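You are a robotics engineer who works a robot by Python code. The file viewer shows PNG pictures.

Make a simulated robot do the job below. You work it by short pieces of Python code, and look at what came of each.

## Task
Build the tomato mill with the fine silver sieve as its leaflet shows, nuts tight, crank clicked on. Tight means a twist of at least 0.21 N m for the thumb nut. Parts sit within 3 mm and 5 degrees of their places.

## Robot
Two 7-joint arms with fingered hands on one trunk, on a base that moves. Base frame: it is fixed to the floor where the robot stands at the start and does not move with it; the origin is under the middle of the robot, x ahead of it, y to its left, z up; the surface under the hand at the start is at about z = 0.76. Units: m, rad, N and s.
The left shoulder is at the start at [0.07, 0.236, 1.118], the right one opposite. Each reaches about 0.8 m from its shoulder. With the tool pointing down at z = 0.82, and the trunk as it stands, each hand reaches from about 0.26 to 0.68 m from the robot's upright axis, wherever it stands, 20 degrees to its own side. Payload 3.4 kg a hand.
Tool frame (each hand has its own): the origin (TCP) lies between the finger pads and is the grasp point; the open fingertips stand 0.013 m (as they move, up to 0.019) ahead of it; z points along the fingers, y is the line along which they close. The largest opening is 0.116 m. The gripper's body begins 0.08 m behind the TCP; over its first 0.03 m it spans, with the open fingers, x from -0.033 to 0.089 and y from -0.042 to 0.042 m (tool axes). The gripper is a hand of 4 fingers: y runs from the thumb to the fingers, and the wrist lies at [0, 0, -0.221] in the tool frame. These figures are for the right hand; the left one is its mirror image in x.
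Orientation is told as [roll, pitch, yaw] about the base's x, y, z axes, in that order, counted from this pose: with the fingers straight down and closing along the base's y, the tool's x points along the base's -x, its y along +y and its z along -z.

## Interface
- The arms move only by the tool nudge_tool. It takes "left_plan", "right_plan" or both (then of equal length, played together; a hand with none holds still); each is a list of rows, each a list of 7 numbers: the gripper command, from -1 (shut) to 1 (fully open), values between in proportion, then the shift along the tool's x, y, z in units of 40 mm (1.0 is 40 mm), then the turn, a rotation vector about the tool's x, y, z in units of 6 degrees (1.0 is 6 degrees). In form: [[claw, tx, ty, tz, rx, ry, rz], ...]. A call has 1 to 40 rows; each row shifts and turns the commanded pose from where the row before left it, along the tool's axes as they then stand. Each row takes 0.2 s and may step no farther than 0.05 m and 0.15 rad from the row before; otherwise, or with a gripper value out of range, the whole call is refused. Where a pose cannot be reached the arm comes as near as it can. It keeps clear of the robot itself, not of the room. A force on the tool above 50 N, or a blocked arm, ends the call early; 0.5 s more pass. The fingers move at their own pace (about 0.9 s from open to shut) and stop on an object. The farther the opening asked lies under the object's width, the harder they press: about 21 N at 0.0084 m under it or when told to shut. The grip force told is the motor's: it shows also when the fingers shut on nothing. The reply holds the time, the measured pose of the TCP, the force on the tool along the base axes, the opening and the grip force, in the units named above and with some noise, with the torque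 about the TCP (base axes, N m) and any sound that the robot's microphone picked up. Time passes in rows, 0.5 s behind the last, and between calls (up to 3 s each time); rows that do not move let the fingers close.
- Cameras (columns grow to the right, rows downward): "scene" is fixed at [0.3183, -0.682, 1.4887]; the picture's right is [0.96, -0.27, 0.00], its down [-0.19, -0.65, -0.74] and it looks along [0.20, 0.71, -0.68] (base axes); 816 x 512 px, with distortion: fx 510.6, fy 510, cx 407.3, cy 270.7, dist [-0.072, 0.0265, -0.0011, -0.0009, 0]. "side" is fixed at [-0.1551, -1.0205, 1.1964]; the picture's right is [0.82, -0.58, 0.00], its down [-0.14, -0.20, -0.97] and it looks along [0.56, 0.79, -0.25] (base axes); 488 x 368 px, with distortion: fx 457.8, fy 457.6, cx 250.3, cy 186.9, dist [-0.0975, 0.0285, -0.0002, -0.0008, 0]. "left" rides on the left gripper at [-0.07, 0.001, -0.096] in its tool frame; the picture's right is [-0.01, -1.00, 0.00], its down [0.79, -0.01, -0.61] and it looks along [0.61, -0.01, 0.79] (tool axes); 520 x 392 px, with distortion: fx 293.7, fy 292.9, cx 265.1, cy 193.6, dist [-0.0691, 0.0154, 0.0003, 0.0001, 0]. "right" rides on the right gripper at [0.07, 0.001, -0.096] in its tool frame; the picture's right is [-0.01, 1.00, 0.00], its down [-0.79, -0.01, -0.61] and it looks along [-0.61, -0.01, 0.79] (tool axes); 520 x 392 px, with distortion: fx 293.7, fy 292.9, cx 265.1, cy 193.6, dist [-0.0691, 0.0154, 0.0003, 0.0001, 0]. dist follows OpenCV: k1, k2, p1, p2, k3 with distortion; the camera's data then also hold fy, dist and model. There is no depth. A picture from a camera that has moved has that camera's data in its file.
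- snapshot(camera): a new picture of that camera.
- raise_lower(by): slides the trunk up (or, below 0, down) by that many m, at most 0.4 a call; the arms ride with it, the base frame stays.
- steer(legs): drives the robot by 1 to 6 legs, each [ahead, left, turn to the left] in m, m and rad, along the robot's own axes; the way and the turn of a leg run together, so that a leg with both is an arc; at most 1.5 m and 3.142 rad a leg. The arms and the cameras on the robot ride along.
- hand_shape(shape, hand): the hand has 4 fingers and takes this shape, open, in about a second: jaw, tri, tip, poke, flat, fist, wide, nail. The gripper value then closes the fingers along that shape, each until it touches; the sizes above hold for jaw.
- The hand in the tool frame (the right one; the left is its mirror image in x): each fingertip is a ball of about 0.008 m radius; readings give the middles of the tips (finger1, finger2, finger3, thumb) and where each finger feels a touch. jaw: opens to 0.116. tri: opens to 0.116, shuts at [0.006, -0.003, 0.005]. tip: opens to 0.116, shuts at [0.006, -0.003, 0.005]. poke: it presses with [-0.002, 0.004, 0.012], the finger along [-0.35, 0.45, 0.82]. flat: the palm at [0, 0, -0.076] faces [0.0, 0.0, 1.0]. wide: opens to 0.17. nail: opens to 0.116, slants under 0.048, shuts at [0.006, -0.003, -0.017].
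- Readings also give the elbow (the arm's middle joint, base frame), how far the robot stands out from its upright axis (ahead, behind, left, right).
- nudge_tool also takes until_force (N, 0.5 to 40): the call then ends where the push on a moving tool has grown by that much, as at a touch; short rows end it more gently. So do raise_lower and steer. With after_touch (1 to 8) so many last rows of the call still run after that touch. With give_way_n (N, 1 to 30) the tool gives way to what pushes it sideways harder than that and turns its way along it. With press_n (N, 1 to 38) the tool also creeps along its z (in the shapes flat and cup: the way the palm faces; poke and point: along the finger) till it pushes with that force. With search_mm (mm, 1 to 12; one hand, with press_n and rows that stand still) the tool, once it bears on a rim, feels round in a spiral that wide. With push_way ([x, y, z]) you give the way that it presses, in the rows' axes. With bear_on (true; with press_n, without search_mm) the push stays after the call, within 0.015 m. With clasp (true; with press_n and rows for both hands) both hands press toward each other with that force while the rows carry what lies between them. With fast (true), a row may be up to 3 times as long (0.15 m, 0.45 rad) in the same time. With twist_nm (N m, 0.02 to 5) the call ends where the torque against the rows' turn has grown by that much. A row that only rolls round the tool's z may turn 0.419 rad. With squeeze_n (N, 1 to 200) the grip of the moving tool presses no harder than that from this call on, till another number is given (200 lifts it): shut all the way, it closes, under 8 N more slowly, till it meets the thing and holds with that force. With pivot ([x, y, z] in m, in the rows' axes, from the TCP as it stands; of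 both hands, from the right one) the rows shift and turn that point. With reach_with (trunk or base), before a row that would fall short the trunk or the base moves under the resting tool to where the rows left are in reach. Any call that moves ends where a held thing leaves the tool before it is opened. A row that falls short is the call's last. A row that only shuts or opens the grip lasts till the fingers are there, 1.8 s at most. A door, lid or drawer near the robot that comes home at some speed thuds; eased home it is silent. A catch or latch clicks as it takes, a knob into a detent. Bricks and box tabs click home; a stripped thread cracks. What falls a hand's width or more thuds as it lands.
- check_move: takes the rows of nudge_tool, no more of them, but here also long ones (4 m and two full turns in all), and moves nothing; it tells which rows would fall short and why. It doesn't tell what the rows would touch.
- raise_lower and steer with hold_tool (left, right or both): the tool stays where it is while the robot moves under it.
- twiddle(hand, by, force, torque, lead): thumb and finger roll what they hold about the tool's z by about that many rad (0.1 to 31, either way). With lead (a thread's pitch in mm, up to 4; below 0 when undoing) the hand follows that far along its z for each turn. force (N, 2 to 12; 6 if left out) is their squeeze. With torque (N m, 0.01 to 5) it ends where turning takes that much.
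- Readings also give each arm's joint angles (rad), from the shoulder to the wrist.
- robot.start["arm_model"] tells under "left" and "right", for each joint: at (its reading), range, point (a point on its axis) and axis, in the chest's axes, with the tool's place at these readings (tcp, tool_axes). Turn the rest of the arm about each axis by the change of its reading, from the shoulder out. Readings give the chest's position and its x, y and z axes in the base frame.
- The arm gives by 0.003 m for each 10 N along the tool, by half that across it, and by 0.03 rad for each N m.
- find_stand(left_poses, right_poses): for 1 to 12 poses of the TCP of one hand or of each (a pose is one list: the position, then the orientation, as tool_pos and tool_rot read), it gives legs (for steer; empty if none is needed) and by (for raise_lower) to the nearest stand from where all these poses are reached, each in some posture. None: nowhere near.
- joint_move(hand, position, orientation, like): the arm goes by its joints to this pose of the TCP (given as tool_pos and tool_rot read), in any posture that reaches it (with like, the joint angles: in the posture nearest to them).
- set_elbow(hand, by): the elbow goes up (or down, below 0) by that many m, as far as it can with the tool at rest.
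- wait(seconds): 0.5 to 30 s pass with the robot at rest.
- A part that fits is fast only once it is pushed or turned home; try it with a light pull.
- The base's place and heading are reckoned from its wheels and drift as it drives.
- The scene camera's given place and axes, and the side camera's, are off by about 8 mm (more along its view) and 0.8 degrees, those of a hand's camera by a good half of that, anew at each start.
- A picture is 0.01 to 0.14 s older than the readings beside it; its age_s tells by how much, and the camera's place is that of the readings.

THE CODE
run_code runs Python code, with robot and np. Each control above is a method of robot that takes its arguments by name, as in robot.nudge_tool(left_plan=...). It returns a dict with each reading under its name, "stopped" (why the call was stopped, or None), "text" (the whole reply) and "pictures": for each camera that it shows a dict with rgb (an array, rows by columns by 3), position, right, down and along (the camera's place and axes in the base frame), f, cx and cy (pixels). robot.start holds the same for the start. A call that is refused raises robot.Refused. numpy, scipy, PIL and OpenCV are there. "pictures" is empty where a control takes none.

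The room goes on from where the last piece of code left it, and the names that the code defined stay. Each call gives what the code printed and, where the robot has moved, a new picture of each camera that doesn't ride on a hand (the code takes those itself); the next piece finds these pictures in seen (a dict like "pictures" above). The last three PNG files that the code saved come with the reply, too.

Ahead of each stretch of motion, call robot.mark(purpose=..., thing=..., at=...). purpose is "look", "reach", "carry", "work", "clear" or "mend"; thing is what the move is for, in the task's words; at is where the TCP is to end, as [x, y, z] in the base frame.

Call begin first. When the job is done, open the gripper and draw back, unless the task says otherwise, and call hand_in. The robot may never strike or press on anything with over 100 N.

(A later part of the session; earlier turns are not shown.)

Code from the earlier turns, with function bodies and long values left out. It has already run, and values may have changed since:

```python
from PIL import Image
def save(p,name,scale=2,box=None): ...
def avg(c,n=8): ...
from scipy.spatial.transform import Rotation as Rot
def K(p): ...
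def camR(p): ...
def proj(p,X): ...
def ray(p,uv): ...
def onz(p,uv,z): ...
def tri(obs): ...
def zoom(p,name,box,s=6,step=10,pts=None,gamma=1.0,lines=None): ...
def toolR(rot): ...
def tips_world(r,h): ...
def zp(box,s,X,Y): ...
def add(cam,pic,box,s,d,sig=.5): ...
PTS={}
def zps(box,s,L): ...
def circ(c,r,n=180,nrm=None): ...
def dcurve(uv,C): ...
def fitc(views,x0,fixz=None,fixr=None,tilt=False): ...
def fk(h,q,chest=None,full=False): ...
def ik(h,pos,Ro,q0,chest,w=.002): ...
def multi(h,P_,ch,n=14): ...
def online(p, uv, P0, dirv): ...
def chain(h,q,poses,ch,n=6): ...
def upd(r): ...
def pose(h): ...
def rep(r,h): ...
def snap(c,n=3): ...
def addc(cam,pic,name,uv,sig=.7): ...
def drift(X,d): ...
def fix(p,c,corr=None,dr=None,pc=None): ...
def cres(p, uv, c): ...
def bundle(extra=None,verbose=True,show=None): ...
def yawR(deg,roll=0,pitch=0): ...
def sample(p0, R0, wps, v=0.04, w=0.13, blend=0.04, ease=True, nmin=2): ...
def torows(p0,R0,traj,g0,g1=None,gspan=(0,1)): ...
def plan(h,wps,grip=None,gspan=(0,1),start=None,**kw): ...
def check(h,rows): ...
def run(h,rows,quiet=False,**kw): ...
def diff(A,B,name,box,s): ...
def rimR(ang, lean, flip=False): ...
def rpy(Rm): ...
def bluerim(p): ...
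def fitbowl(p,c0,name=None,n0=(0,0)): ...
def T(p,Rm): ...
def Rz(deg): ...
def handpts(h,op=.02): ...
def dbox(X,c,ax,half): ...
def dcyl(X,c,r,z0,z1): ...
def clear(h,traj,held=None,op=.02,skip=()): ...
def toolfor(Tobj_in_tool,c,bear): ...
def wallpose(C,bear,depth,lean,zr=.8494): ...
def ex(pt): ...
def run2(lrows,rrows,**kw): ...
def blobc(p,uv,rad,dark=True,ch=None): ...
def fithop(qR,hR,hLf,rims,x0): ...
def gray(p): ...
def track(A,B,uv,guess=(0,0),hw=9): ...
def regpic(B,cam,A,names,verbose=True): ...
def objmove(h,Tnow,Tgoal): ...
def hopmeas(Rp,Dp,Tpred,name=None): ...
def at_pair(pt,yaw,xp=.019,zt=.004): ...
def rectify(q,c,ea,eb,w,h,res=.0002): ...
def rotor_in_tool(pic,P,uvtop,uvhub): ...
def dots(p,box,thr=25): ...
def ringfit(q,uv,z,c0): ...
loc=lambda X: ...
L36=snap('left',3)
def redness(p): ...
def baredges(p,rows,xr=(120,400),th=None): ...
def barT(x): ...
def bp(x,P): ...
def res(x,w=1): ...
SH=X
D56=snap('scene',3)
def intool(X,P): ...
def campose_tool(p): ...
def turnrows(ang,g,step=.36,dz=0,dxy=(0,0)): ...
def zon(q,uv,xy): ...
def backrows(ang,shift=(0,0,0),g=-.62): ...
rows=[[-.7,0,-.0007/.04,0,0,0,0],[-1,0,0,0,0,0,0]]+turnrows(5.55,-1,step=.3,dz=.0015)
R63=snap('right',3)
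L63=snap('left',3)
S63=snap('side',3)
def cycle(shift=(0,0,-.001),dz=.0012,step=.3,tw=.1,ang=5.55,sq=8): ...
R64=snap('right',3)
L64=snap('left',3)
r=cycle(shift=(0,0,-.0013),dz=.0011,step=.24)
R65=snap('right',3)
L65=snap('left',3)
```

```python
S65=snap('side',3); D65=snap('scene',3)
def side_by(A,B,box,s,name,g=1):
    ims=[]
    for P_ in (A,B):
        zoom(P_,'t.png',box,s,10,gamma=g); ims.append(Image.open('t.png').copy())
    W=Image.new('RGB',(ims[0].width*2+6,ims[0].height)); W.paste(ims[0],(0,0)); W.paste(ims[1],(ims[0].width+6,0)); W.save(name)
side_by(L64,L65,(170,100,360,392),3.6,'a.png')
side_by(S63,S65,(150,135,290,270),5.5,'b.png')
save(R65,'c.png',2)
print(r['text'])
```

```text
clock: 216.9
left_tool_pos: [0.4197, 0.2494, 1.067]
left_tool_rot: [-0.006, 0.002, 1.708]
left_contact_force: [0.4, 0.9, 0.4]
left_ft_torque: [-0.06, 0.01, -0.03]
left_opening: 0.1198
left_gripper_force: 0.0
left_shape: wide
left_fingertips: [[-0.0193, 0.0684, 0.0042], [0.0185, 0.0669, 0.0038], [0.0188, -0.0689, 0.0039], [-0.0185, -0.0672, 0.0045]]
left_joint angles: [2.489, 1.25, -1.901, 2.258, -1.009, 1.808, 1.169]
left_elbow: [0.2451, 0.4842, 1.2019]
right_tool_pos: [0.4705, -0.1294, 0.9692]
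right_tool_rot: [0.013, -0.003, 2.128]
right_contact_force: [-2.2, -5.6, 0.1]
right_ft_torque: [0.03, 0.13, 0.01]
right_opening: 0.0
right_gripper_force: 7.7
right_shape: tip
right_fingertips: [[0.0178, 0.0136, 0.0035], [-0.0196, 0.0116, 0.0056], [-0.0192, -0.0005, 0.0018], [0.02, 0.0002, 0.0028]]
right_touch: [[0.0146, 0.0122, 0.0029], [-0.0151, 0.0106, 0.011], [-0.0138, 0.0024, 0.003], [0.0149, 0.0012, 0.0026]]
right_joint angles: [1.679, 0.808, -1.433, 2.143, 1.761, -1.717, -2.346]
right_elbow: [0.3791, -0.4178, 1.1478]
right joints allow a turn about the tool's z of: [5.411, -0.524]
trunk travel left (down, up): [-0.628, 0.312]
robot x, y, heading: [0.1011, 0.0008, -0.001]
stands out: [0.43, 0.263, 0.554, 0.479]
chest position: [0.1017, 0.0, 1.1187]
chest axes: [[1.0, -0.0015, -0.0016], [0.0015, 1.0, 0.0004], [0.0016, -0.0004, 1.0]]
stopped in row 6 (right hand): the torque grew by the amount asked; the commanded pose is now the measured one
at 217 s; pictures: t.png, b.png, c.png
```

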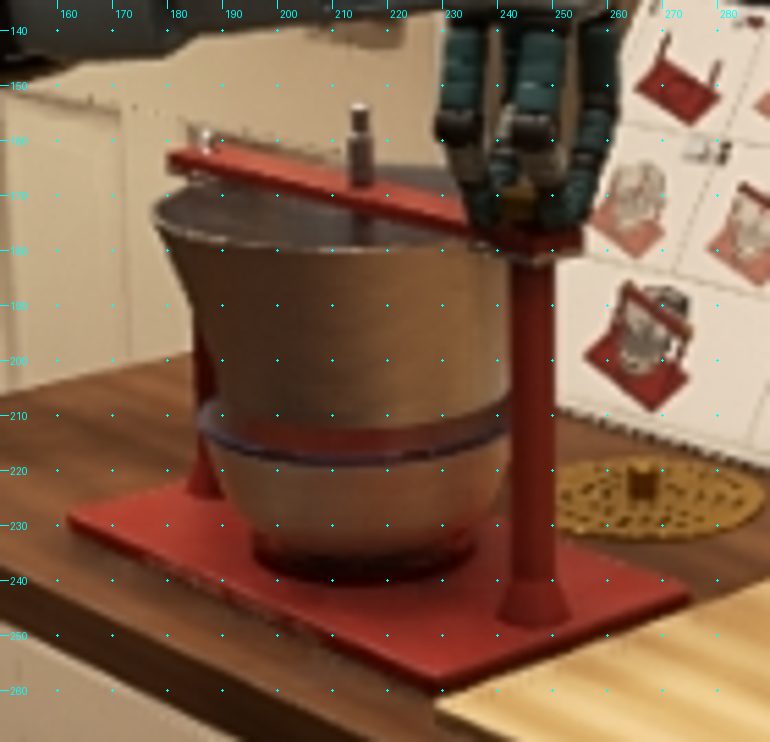

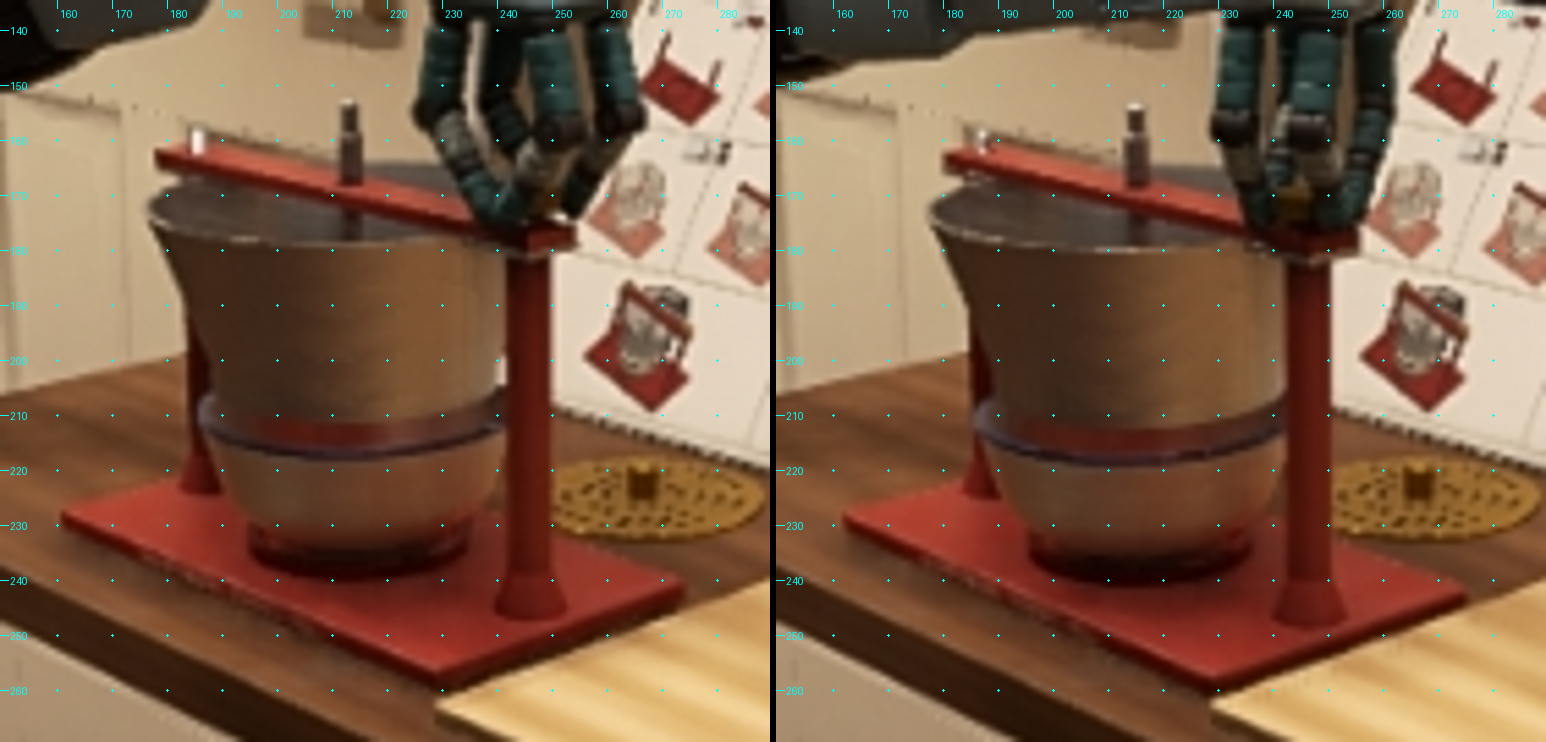

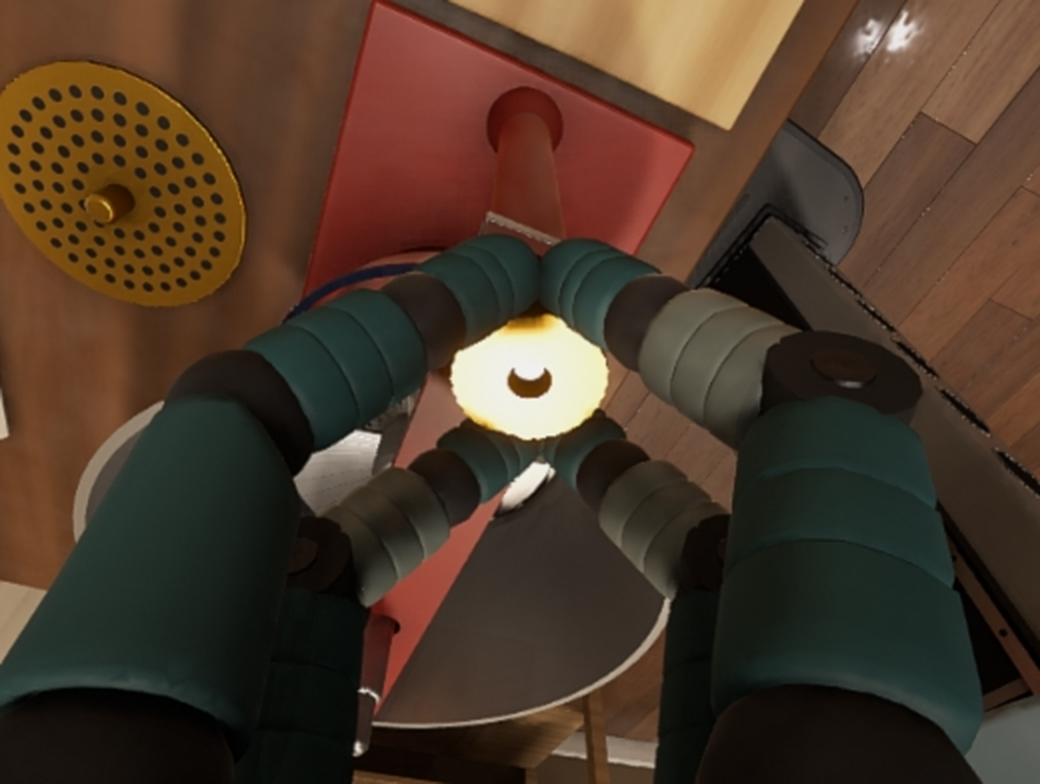

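```python
p1,R1=pose('right')
tgt=p1+R1@np.array([.0005,.0047,0])+[0,0,.0035]
robot.mark(purpose='mend',thing='thumb nut',at=[float(x) for x in tgt])
rows=plan('right',[(tgt,yawR(np.degrees(2.128)))],grip=-.55,v=.003,ease=False,nmin=3); print(len(rows))
r=run('right',rows); print(r['right_fingertips'])
R66=snap('right',3); L66=snap('left',3); S66=snap('side',3); D66=snap('scene',3)
side_by(L64,L66,(170,100,360,392),3.6,'t.png')
zoom(R66,'a.png',(170,70,340,240),6,10,gamma=1); zoom(S66,'c.png',(225,150,270,190),20,10,gamma=.6)
```

```text
3
t 218.8 stopped: None
   tool_pos [0.4659, -0.1303, 0.9752]
   tool_rot [-0.007, 0.006, 2.145]
   contact_force [1.1, -1.0, 0.6]
   ft_torque [0.02, -0.01, -0.02]
   opening 0.0267
   gripper_force 0.1
   joint angles [1.684, 0.827, -1.419, 2.18, 1.759, -1.717, -2.346]
  + right joints allow a turn about the tool's z of [5.411, -0.524]
[[0.0195, 0.0212, 0.0044], [-0.0197, 0.0222, 0.0033], [-0.0188, -0.0215, 0.0046], [0.0186, -0.0203, 0.0048]]
at 219 s; pictures: scene, side, t.png, a.png, c.png
```

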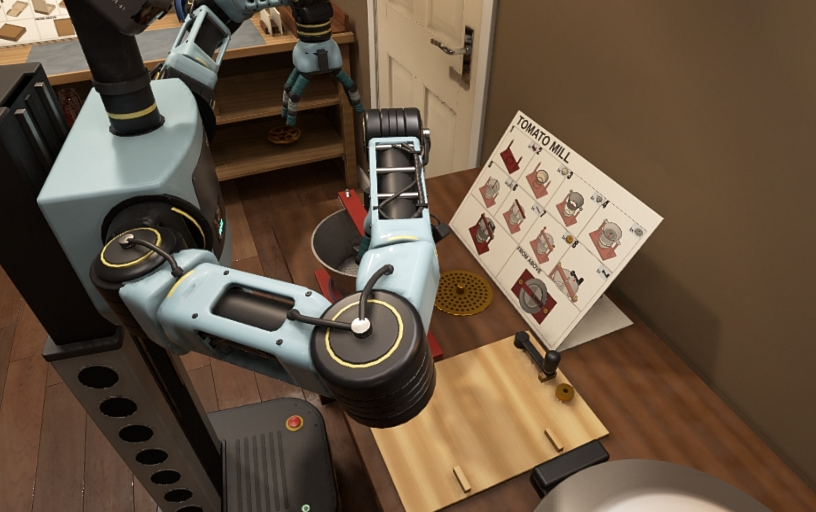

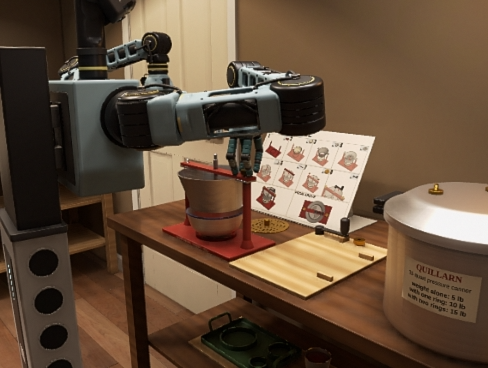

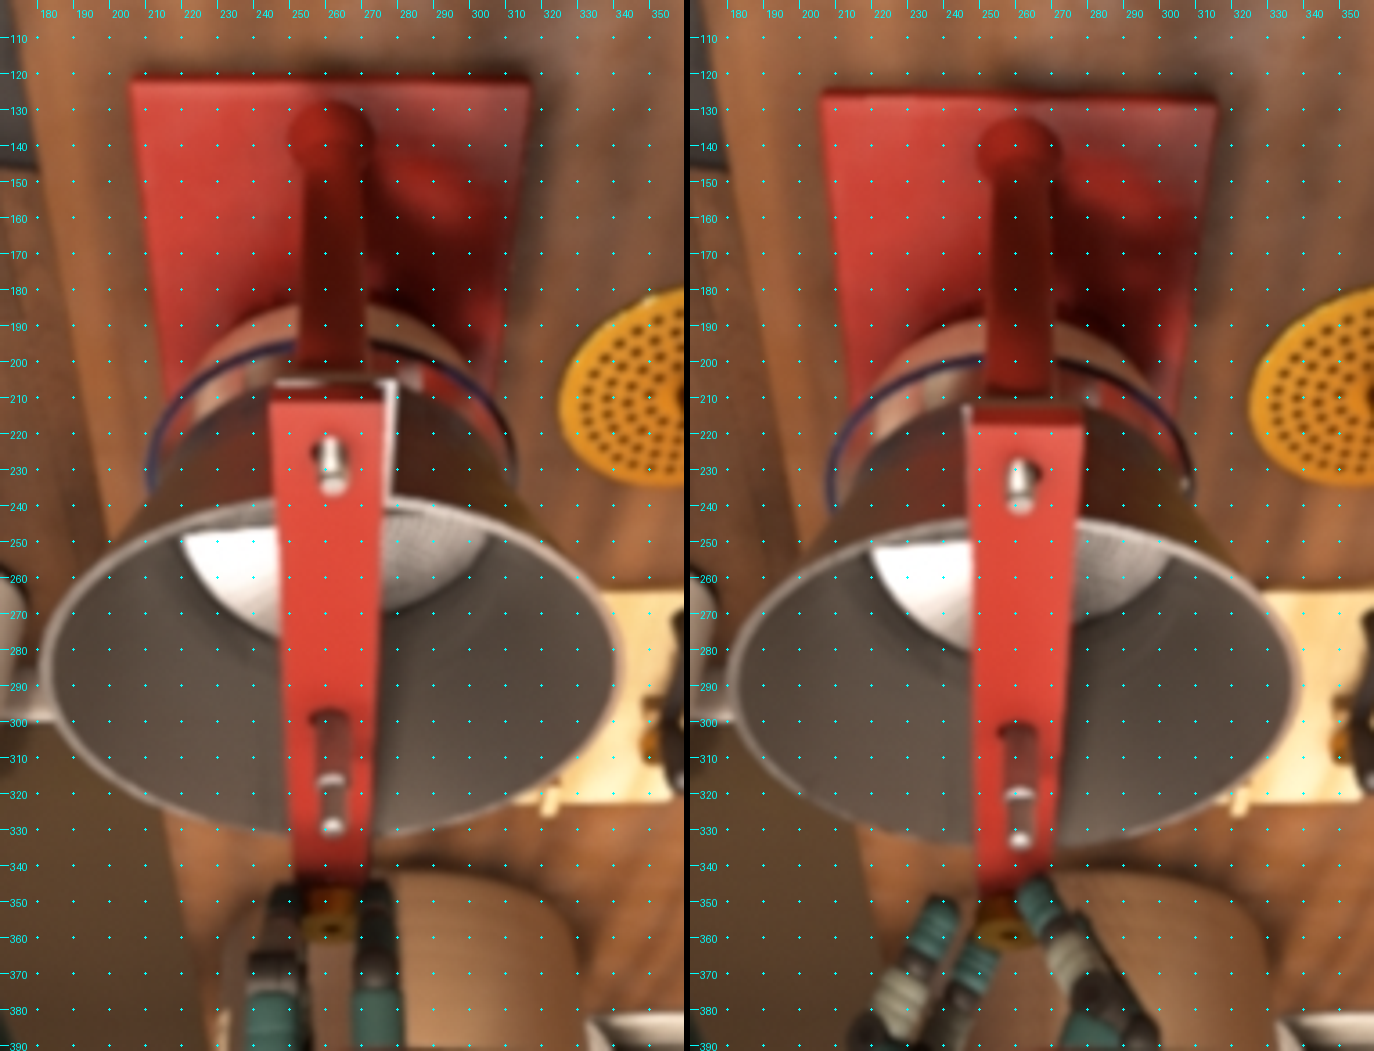

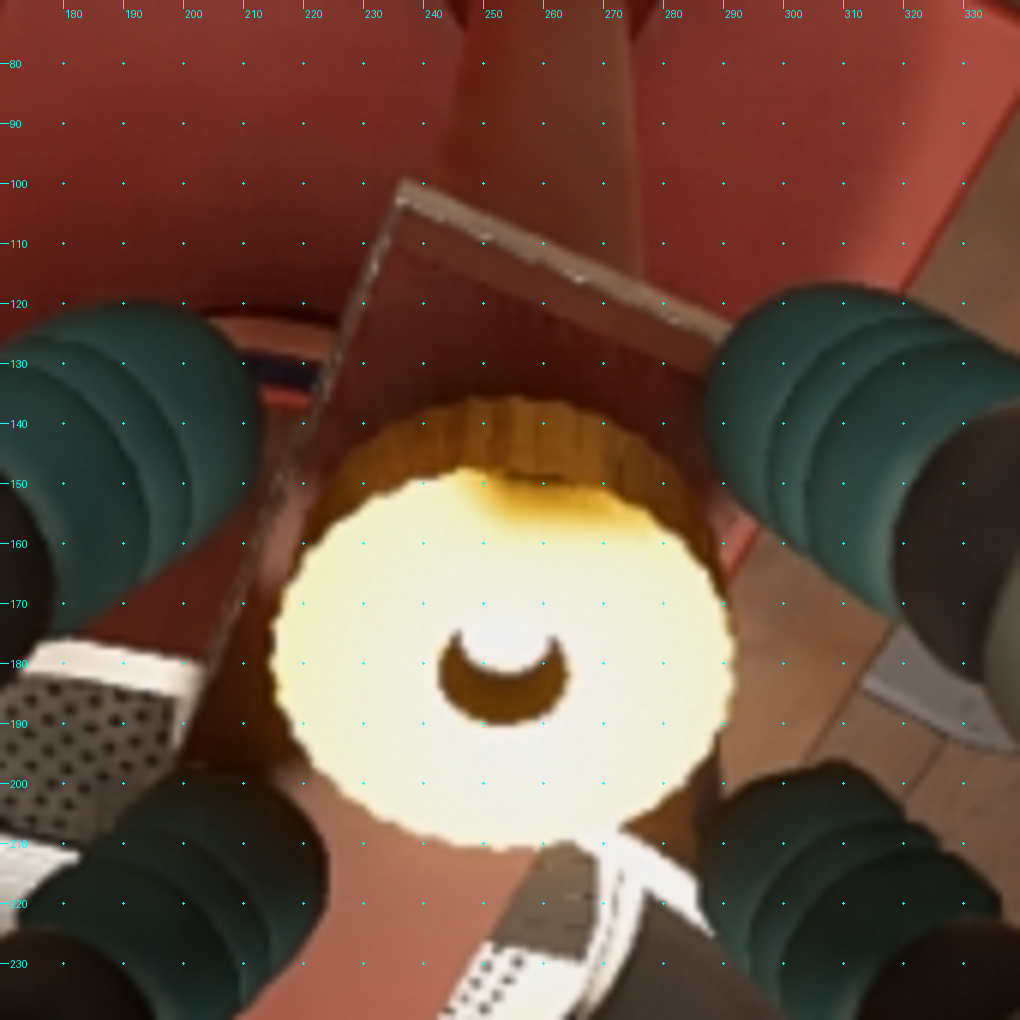

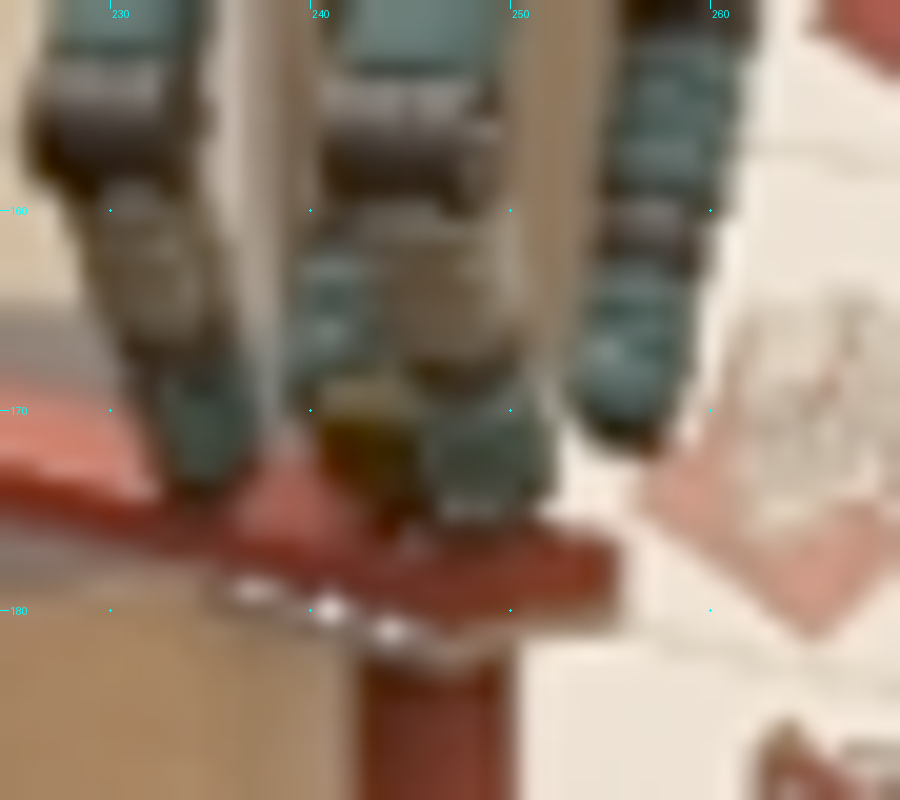

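```python
qL6=regpic(L66,'left',L36,['gp','ch','bFL',[.6,.1,.758],[.66,.05,.758],'bFR'])
qL4=regpic(L64,'left',L36,['gp','ch','bFL',[.6,.1,.758],[.66,.05,.758],'bFR'])
def moved(A,B,qa,qb,X,hw=6,guess=(0,0)):
    ua=proj(qa,X)[0]; u,sc=track(A,B,ua,guess,hw); return (onz(qb,u,X[2]).ravel()-X)[:2],round(sc,2)
for n in ('pNL','pFL','sL'): print('L',n,moved(L64,L66,qL4,qL6,PTS[n],guess=(0,4)))
print('L shaft',moved(L64,L66,qL4,qL6,SH,hw=4,guess=(-1,4)))
qs=fix(S66,'side'); 
for n in ('pNL','pNR','pFR'): print('S',n,moved(S63,S66,qs,qs,PTS[n],hw=4,guess=(1,1)))
qd=fix(D66,'scene')
for n in ('pNL','sL'): print('D',n,moved(D56,D66,qd,qd,PTS[n],hw=4,guess=(1,2)))
qR=fix(R66,'right'); print('R pNR',onz(qR,(339.5,76),.772))
side_by(S63,S66,(180,195,255,250),10,'t.png',.7); Image.open('t.png').save('a.png')
side_by(L64,L66,(195,170,325,260),6,'t.png',.8); Image.open('t.png').save('b.png')
save(R66,'c.png',2)
```

```text
reg 6 [-0.0025 -0.0002 -0.0006 -0.     -0.0005 -0.0002] 0.77
reg 6 [-0.0019 -0.0015 -0.0008  0.0001 -0.0005 -0.0003] 0.41
L pNL (array([ 0.0001, -0.0071]), 0.99)
L pFL (array([ 0.0005, -0.0083]), 0.99)
L sL (array([ 0.0003, -0.0078]), 0.98)
L shaft (array([ 0.0006, -0.0104]), 1.0)
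S pNL (array([ 0.0001, -0.0082]), 1.0)
S pNR (array([-0.0048, -0.0013]), 0.95)
S pFR (array([-0.0007, -0.0041]), 0.89)
D pNL (array([ 0.0004, -0.007 ]), 0.96)
D sL (array([ 0.0001, -0.0074]), 1.0)
R pNR [ 0.3954 -0.1641  0.772 ]
at 219 s; pictures: t.png, b.png, c.png
```

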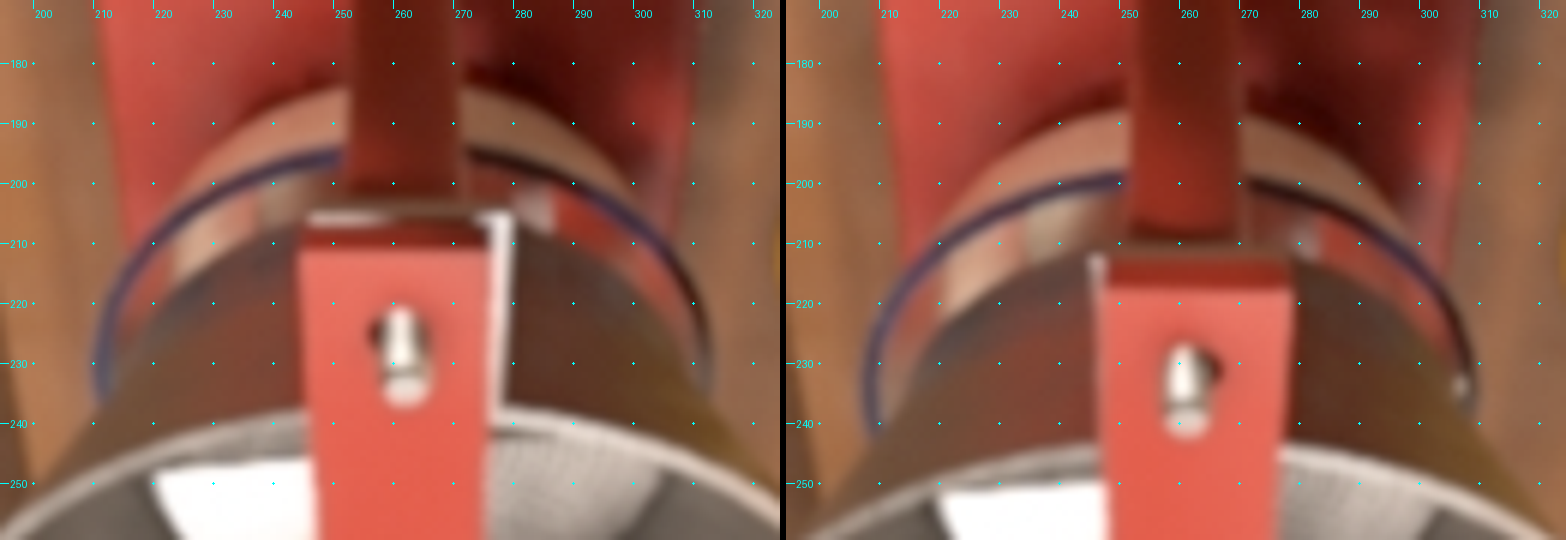

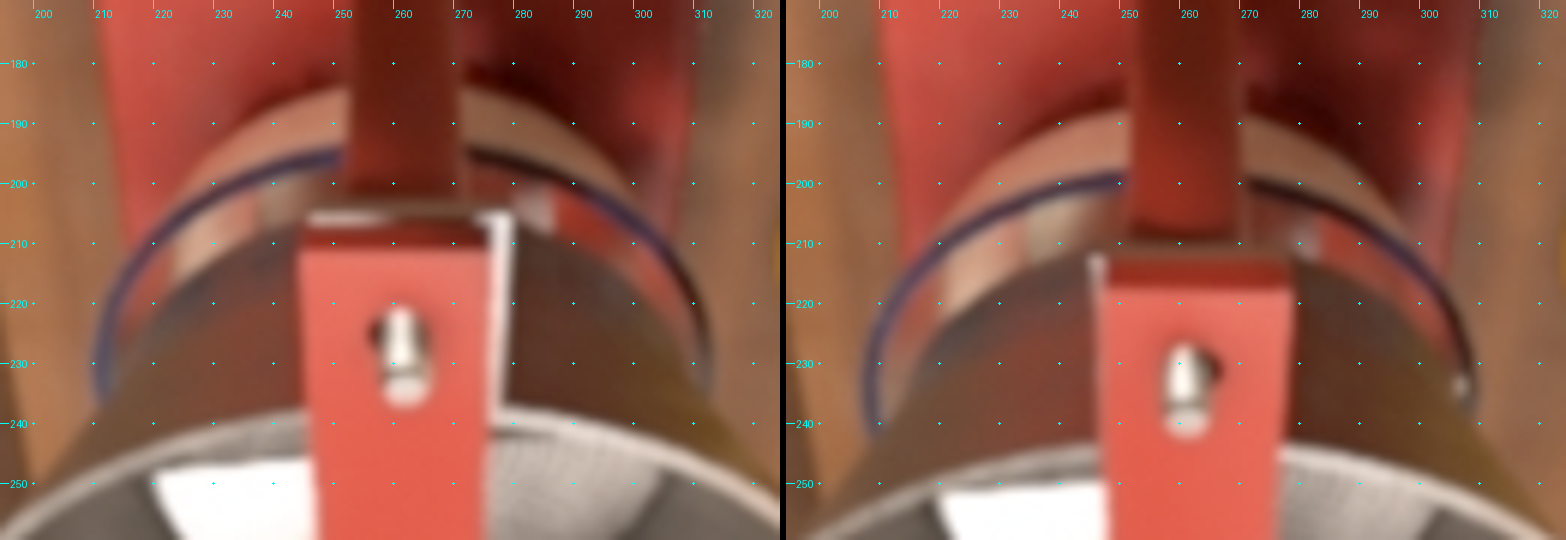

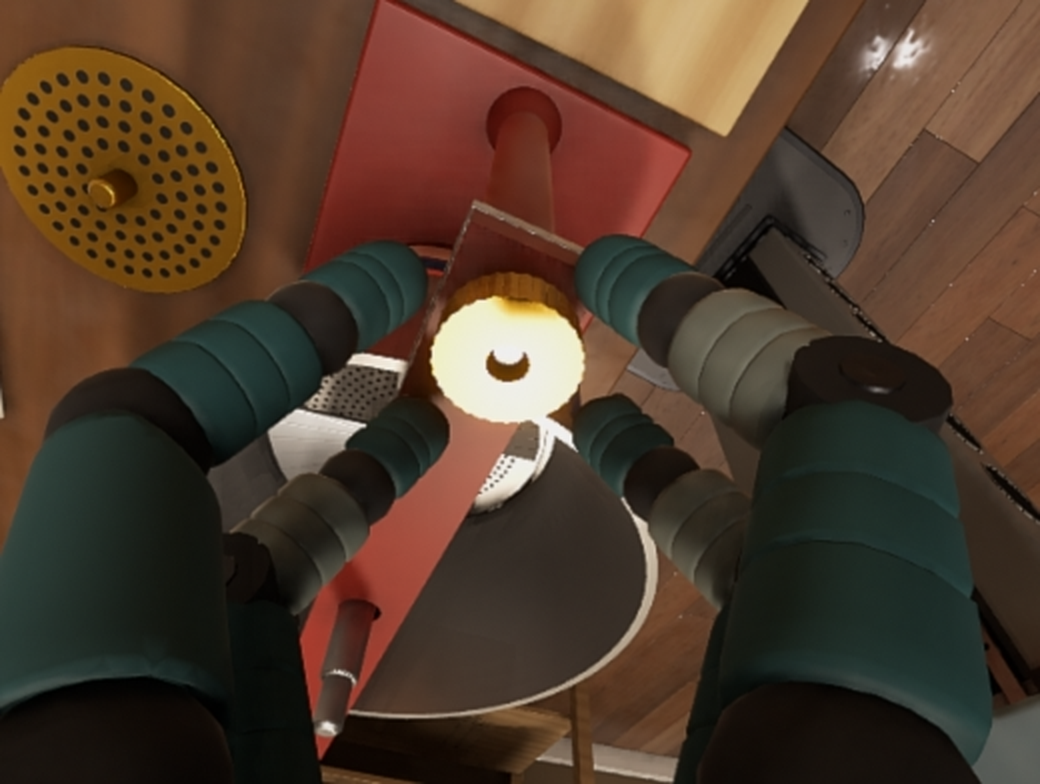

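```python
p1,R1=pose('right')
robot.mark(purpose='work',thing='thumb nut',at=[.4665,-.1325,.9727])
lev=Rot.from_matrix(R1.T@yawR(np.degrees(2.145))).as_rotvec()*.6
rows=[[-.62,.0016/.04,.0005/.04,.0024/.04,*[float(x/np.radians(6)) for x in lev]],[-1,0,0,0,0,0,0]]
r=run('right',rows,squeeze_n=11); print(r['right_fingertips'])
R67=snap('right',3); zoom(R67,'a.png',(190,70,310,230),6,10)
```

```text
t 220.4 stopped: None
   tool_pos [0.4655, -0.1322, 0.9722]
   tool_rot [-0.007, 0.006, 2.145]
   contact_force [1.7, -0.1, -0.1]
   ft_torque [0.0, 0.01, 0.02]
   opening 0.0046
   gripper_force 11.4
   joint angles [1.679, 0.834, -1.422, 2.182, 1.752, -1.714, -2.349]
  + right_touch [[0.0135, 0.0083, 0.0034], [-0.0136, 0.0053, 0.0034], [-0.0143, -0.0027, 0.0038], [0.0126, -0.0073, 0.004]]
  + right joints allow a turn about the tool's z of [5.411, -0.524]
[[0.0186, 0.012, 0.0031], [-0.0183, 0.0083, 0.0042], [-0.0189, -0.006, 0.0043], [0.0191, -0.0094, 0.0049]]
at 220 s; pictures: scene, side, a.png
```

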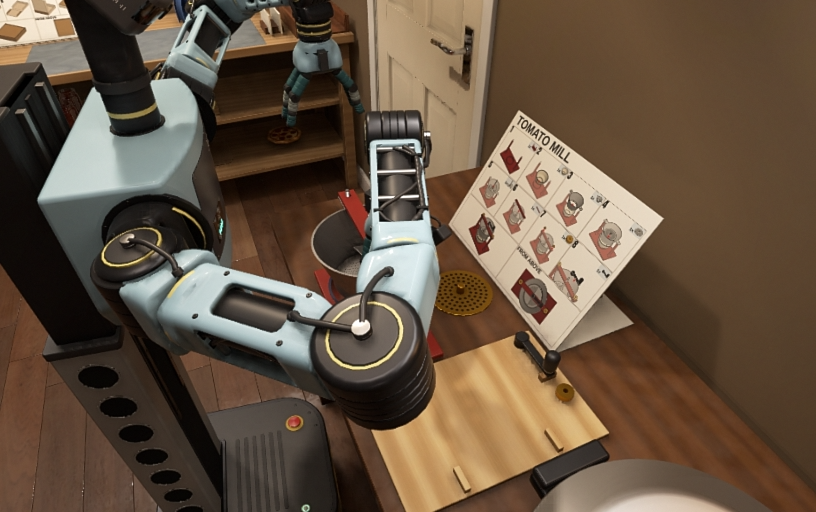

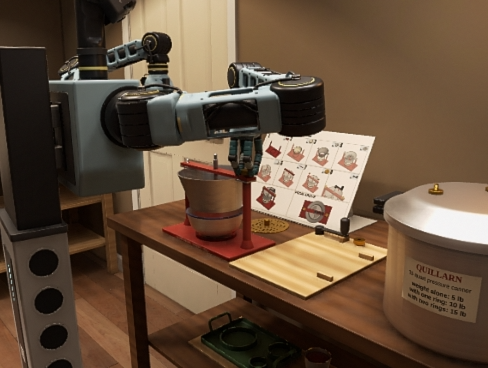

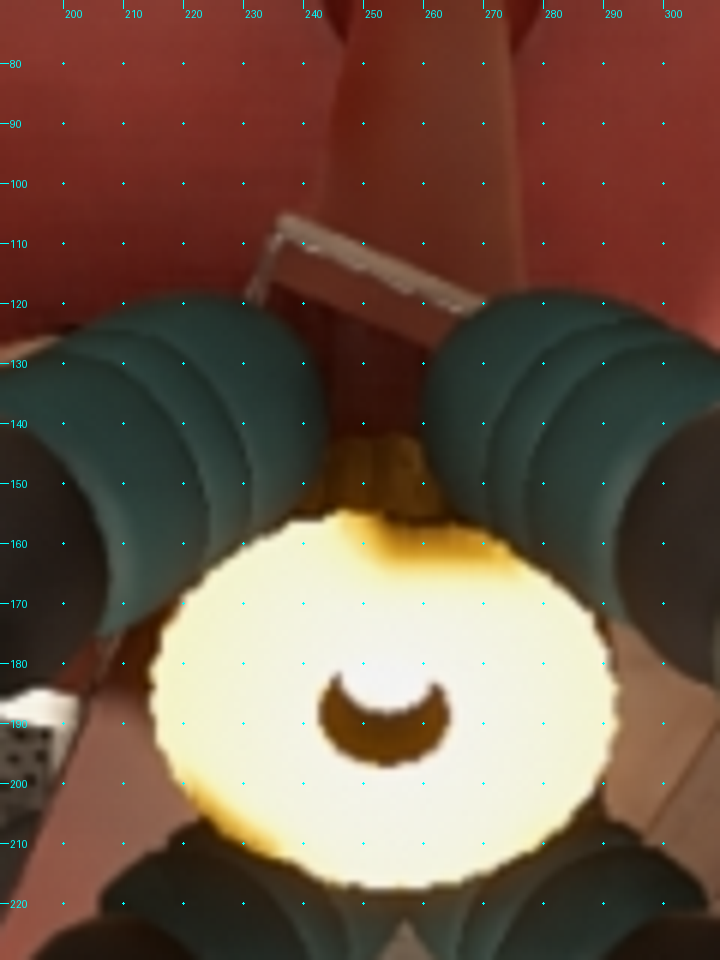

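```python
p1,R1=pose('right')
rows=turnrows(4.8,-1,step=.13,dz=.0006); d=R1.T@np.array([.0005,0,0])/.04; rows[0][1]+=float(d[0]); rows[0][2]+=float(d[1]); print(len(rows))
r=run('right',rows,twist_nm=.27); print(r['right_fingertips'])
R68=snap('right',3); L68=snap('left',3); S68=snap('side',3)
zoom(R68,'a.png',(190,70,310,230),6,10); side_by(L66,L68,(170,100,360,392),3.6,'t.png')
```

```text
38
t 228.6 stopped: None
   tool_pos [0.4652, -0.1326, 0.9703]
   tool_rot [0.003, 0.005, -2.654]
   contact_force [-1.8, -1.8, 0.3]
   ft_torque [-0.04, -0.01, 0.03]
   opening 0.0032
   gripper_force 10.7
   joint angles [1.909, 0.841, -1.672, 2.187, 1.833, -1.564, 2.414]
  + right_touch [[0.0141, 0.0052, 0.002], [-0.0138, 0.0026, 0.0026], [-0.014, -0.0026, 0.0029], [0.0141, -0.003, 0.0021]]
  + right joints allow a turn about the tool's z of [0.524, -5.411]
[[0.0194, 0.0067, 0.0021], [-0.0192, 0.0041, 0.0015], [-0.0192, -0.005, 0.0028], [0.02, -0.0054, 0.0016]]
at 229 s; pictures: scene, side, a.png, t.png
```

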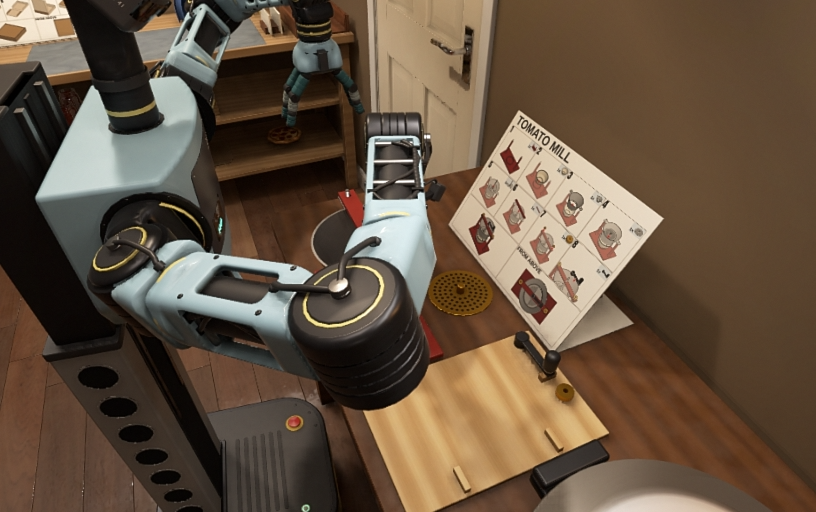

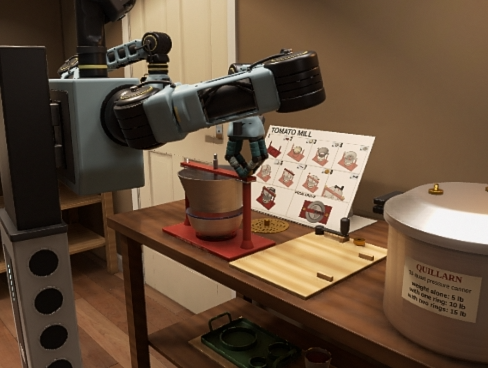

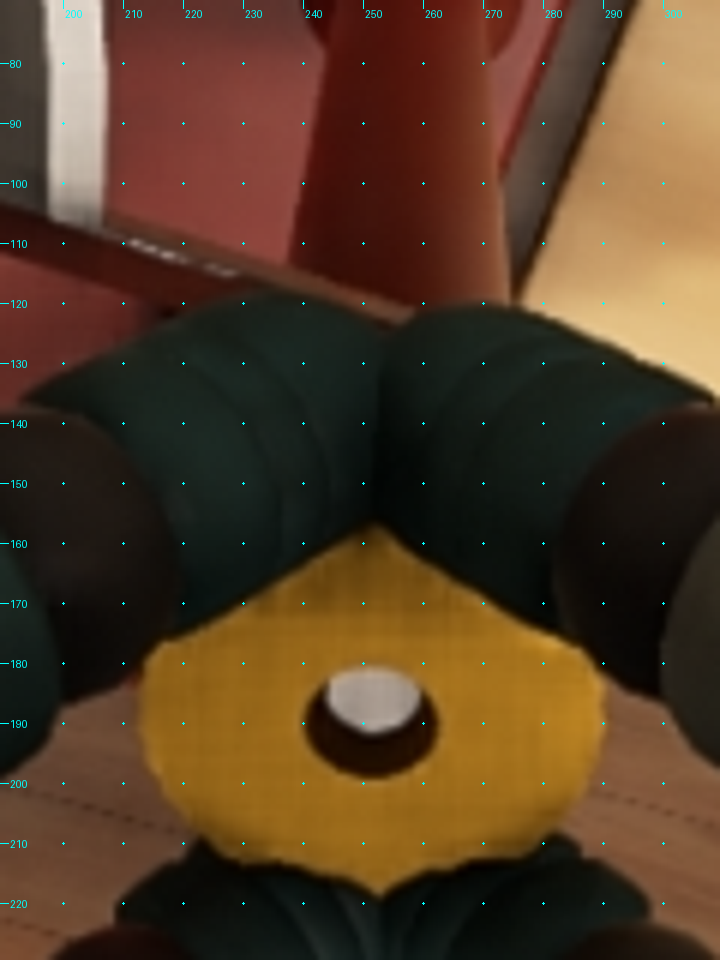

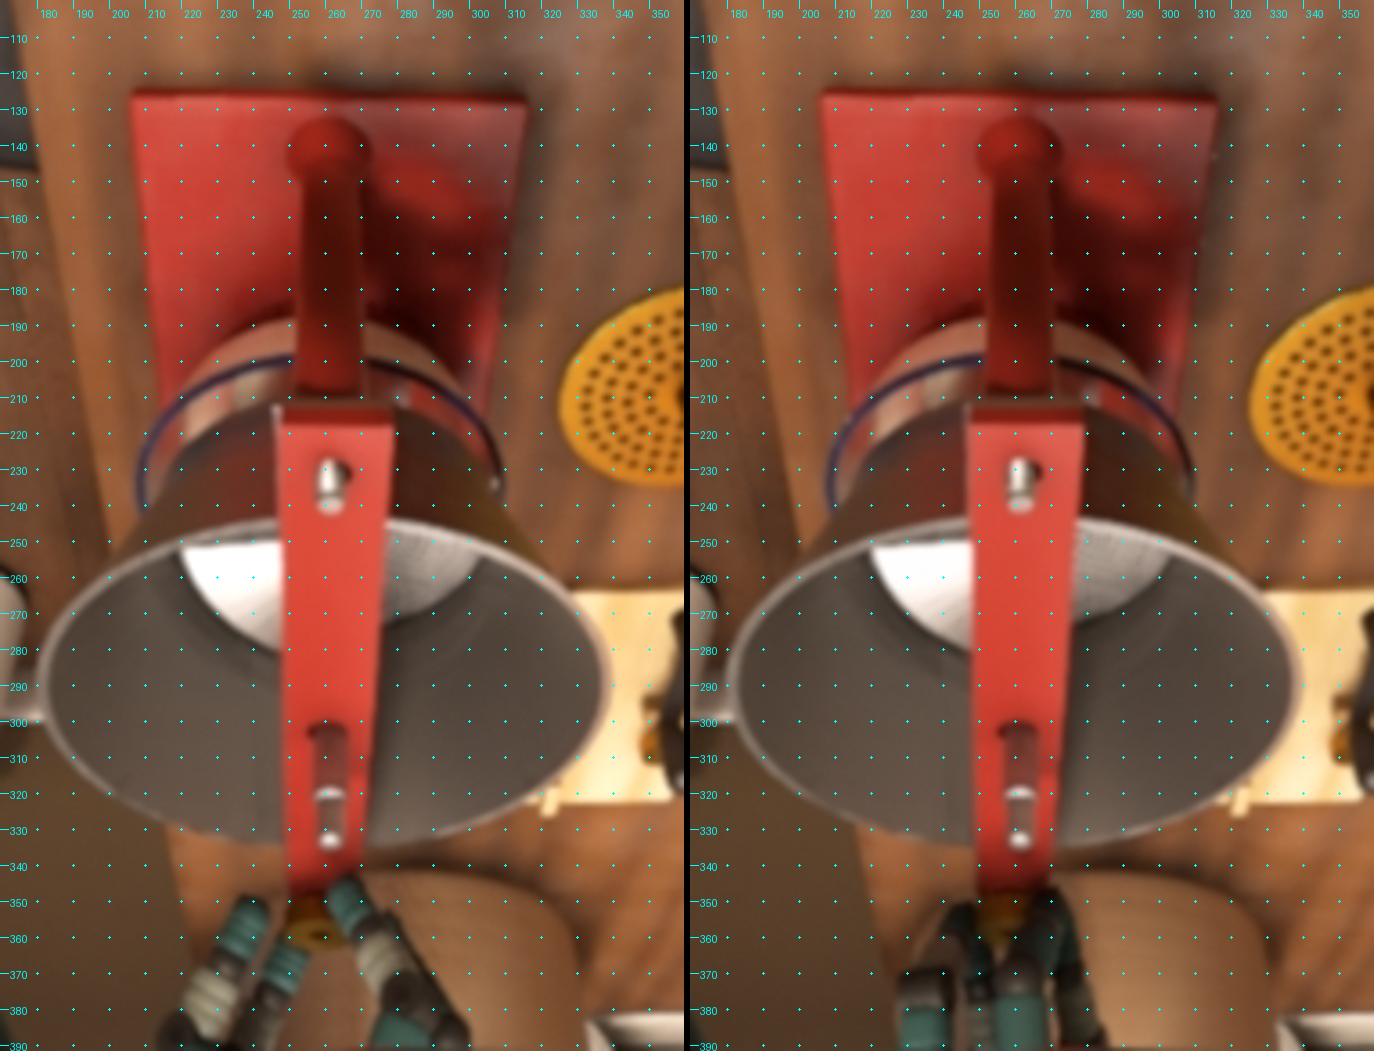

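```python
def cycle2(ang=5.2,rise=.004,down=.0035,dz=.0011,step=.15,tw=.26,sq=11,dxy=(0,0)):
    p1,R1=pose('right'); d=R1.T@np.array([dxy[0],dxy[1],0])/.04
    back=turnrows(-ang,-.58,step=.41)
    rows=[[-.58,0,0,0,0,0,0],[-.58,float(d[0]),float(d[1]),-rise/.04,0,0,0]]+back
    r=run('right',rows,quiet=True)
    print(' back',r['stopped'],r['right_tool_pos'],r['right_tool_rot'],r['right_contact_force'])
    rows=[[-.76,0,0,down/.04,0,0,0],[-1,0,0,0,0,0,0]]+turnrows(ang,-1,step=step,dz=dz)
    r=run('right',rows,twist_nm=tw,squeeze_n=sq,quiet=True)
    print(' turn',r['stopped'],r['right_tool_pos'],r['right_tool_rot'],r['right_contact_force'],r['right_ft_torque'],r['right_opening'],r['right_gripper_force'],r.get('right_touch'),r['right_fingertips'],[ (k,v) for k,v in r.items() if 'sound' in k or 'heard' in k or 'allow' in k])
    return r
r=cycle2(dxy=(-.0002,-.0003),rise=.004,down=.004)
R69=snap('right',3); L69=snap('left',3); S69=snap('side',3)
zoom(R69,'a.png',(190,70,310,230),6,10); side_by(L68,L69,(170,100,360,392),3.6,'t.png')
```

```text
back None [0.465, -0.1319, 0.9768] [-0.002, 0.002, 2.547] [0.0, 0.0, -0.9]
 turn stopped in row 37 (right hand): the torque grew by the amount asked; the commanded pose is now the measured one [0.4662, -0.1328, 0.9703] [0.003, 0.0, -2.366] [-1.6, -1.3, -0.2] [-0.01, 0.0, 0.18] 0.0013 11.0 [[0.0135, 0.0033, 0.0018], [-0.0154, 0.0032, 0.0025], [-0.0151, -0.0037, 0.0021], [0.0151, -0.0031, 0.0027]] [[0.0193, 0.0022, 0.0028], [-0.0192, 0.0054, 0.0018], [-0.0198, -0.0026, 0.0031], [0.0194, -0.0059, 0.0025]] [("right joints allow a turn about the tool's z of", [0.873, -5.061])]
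at 242 s; pictures: scene, side, a.png, t.png
```

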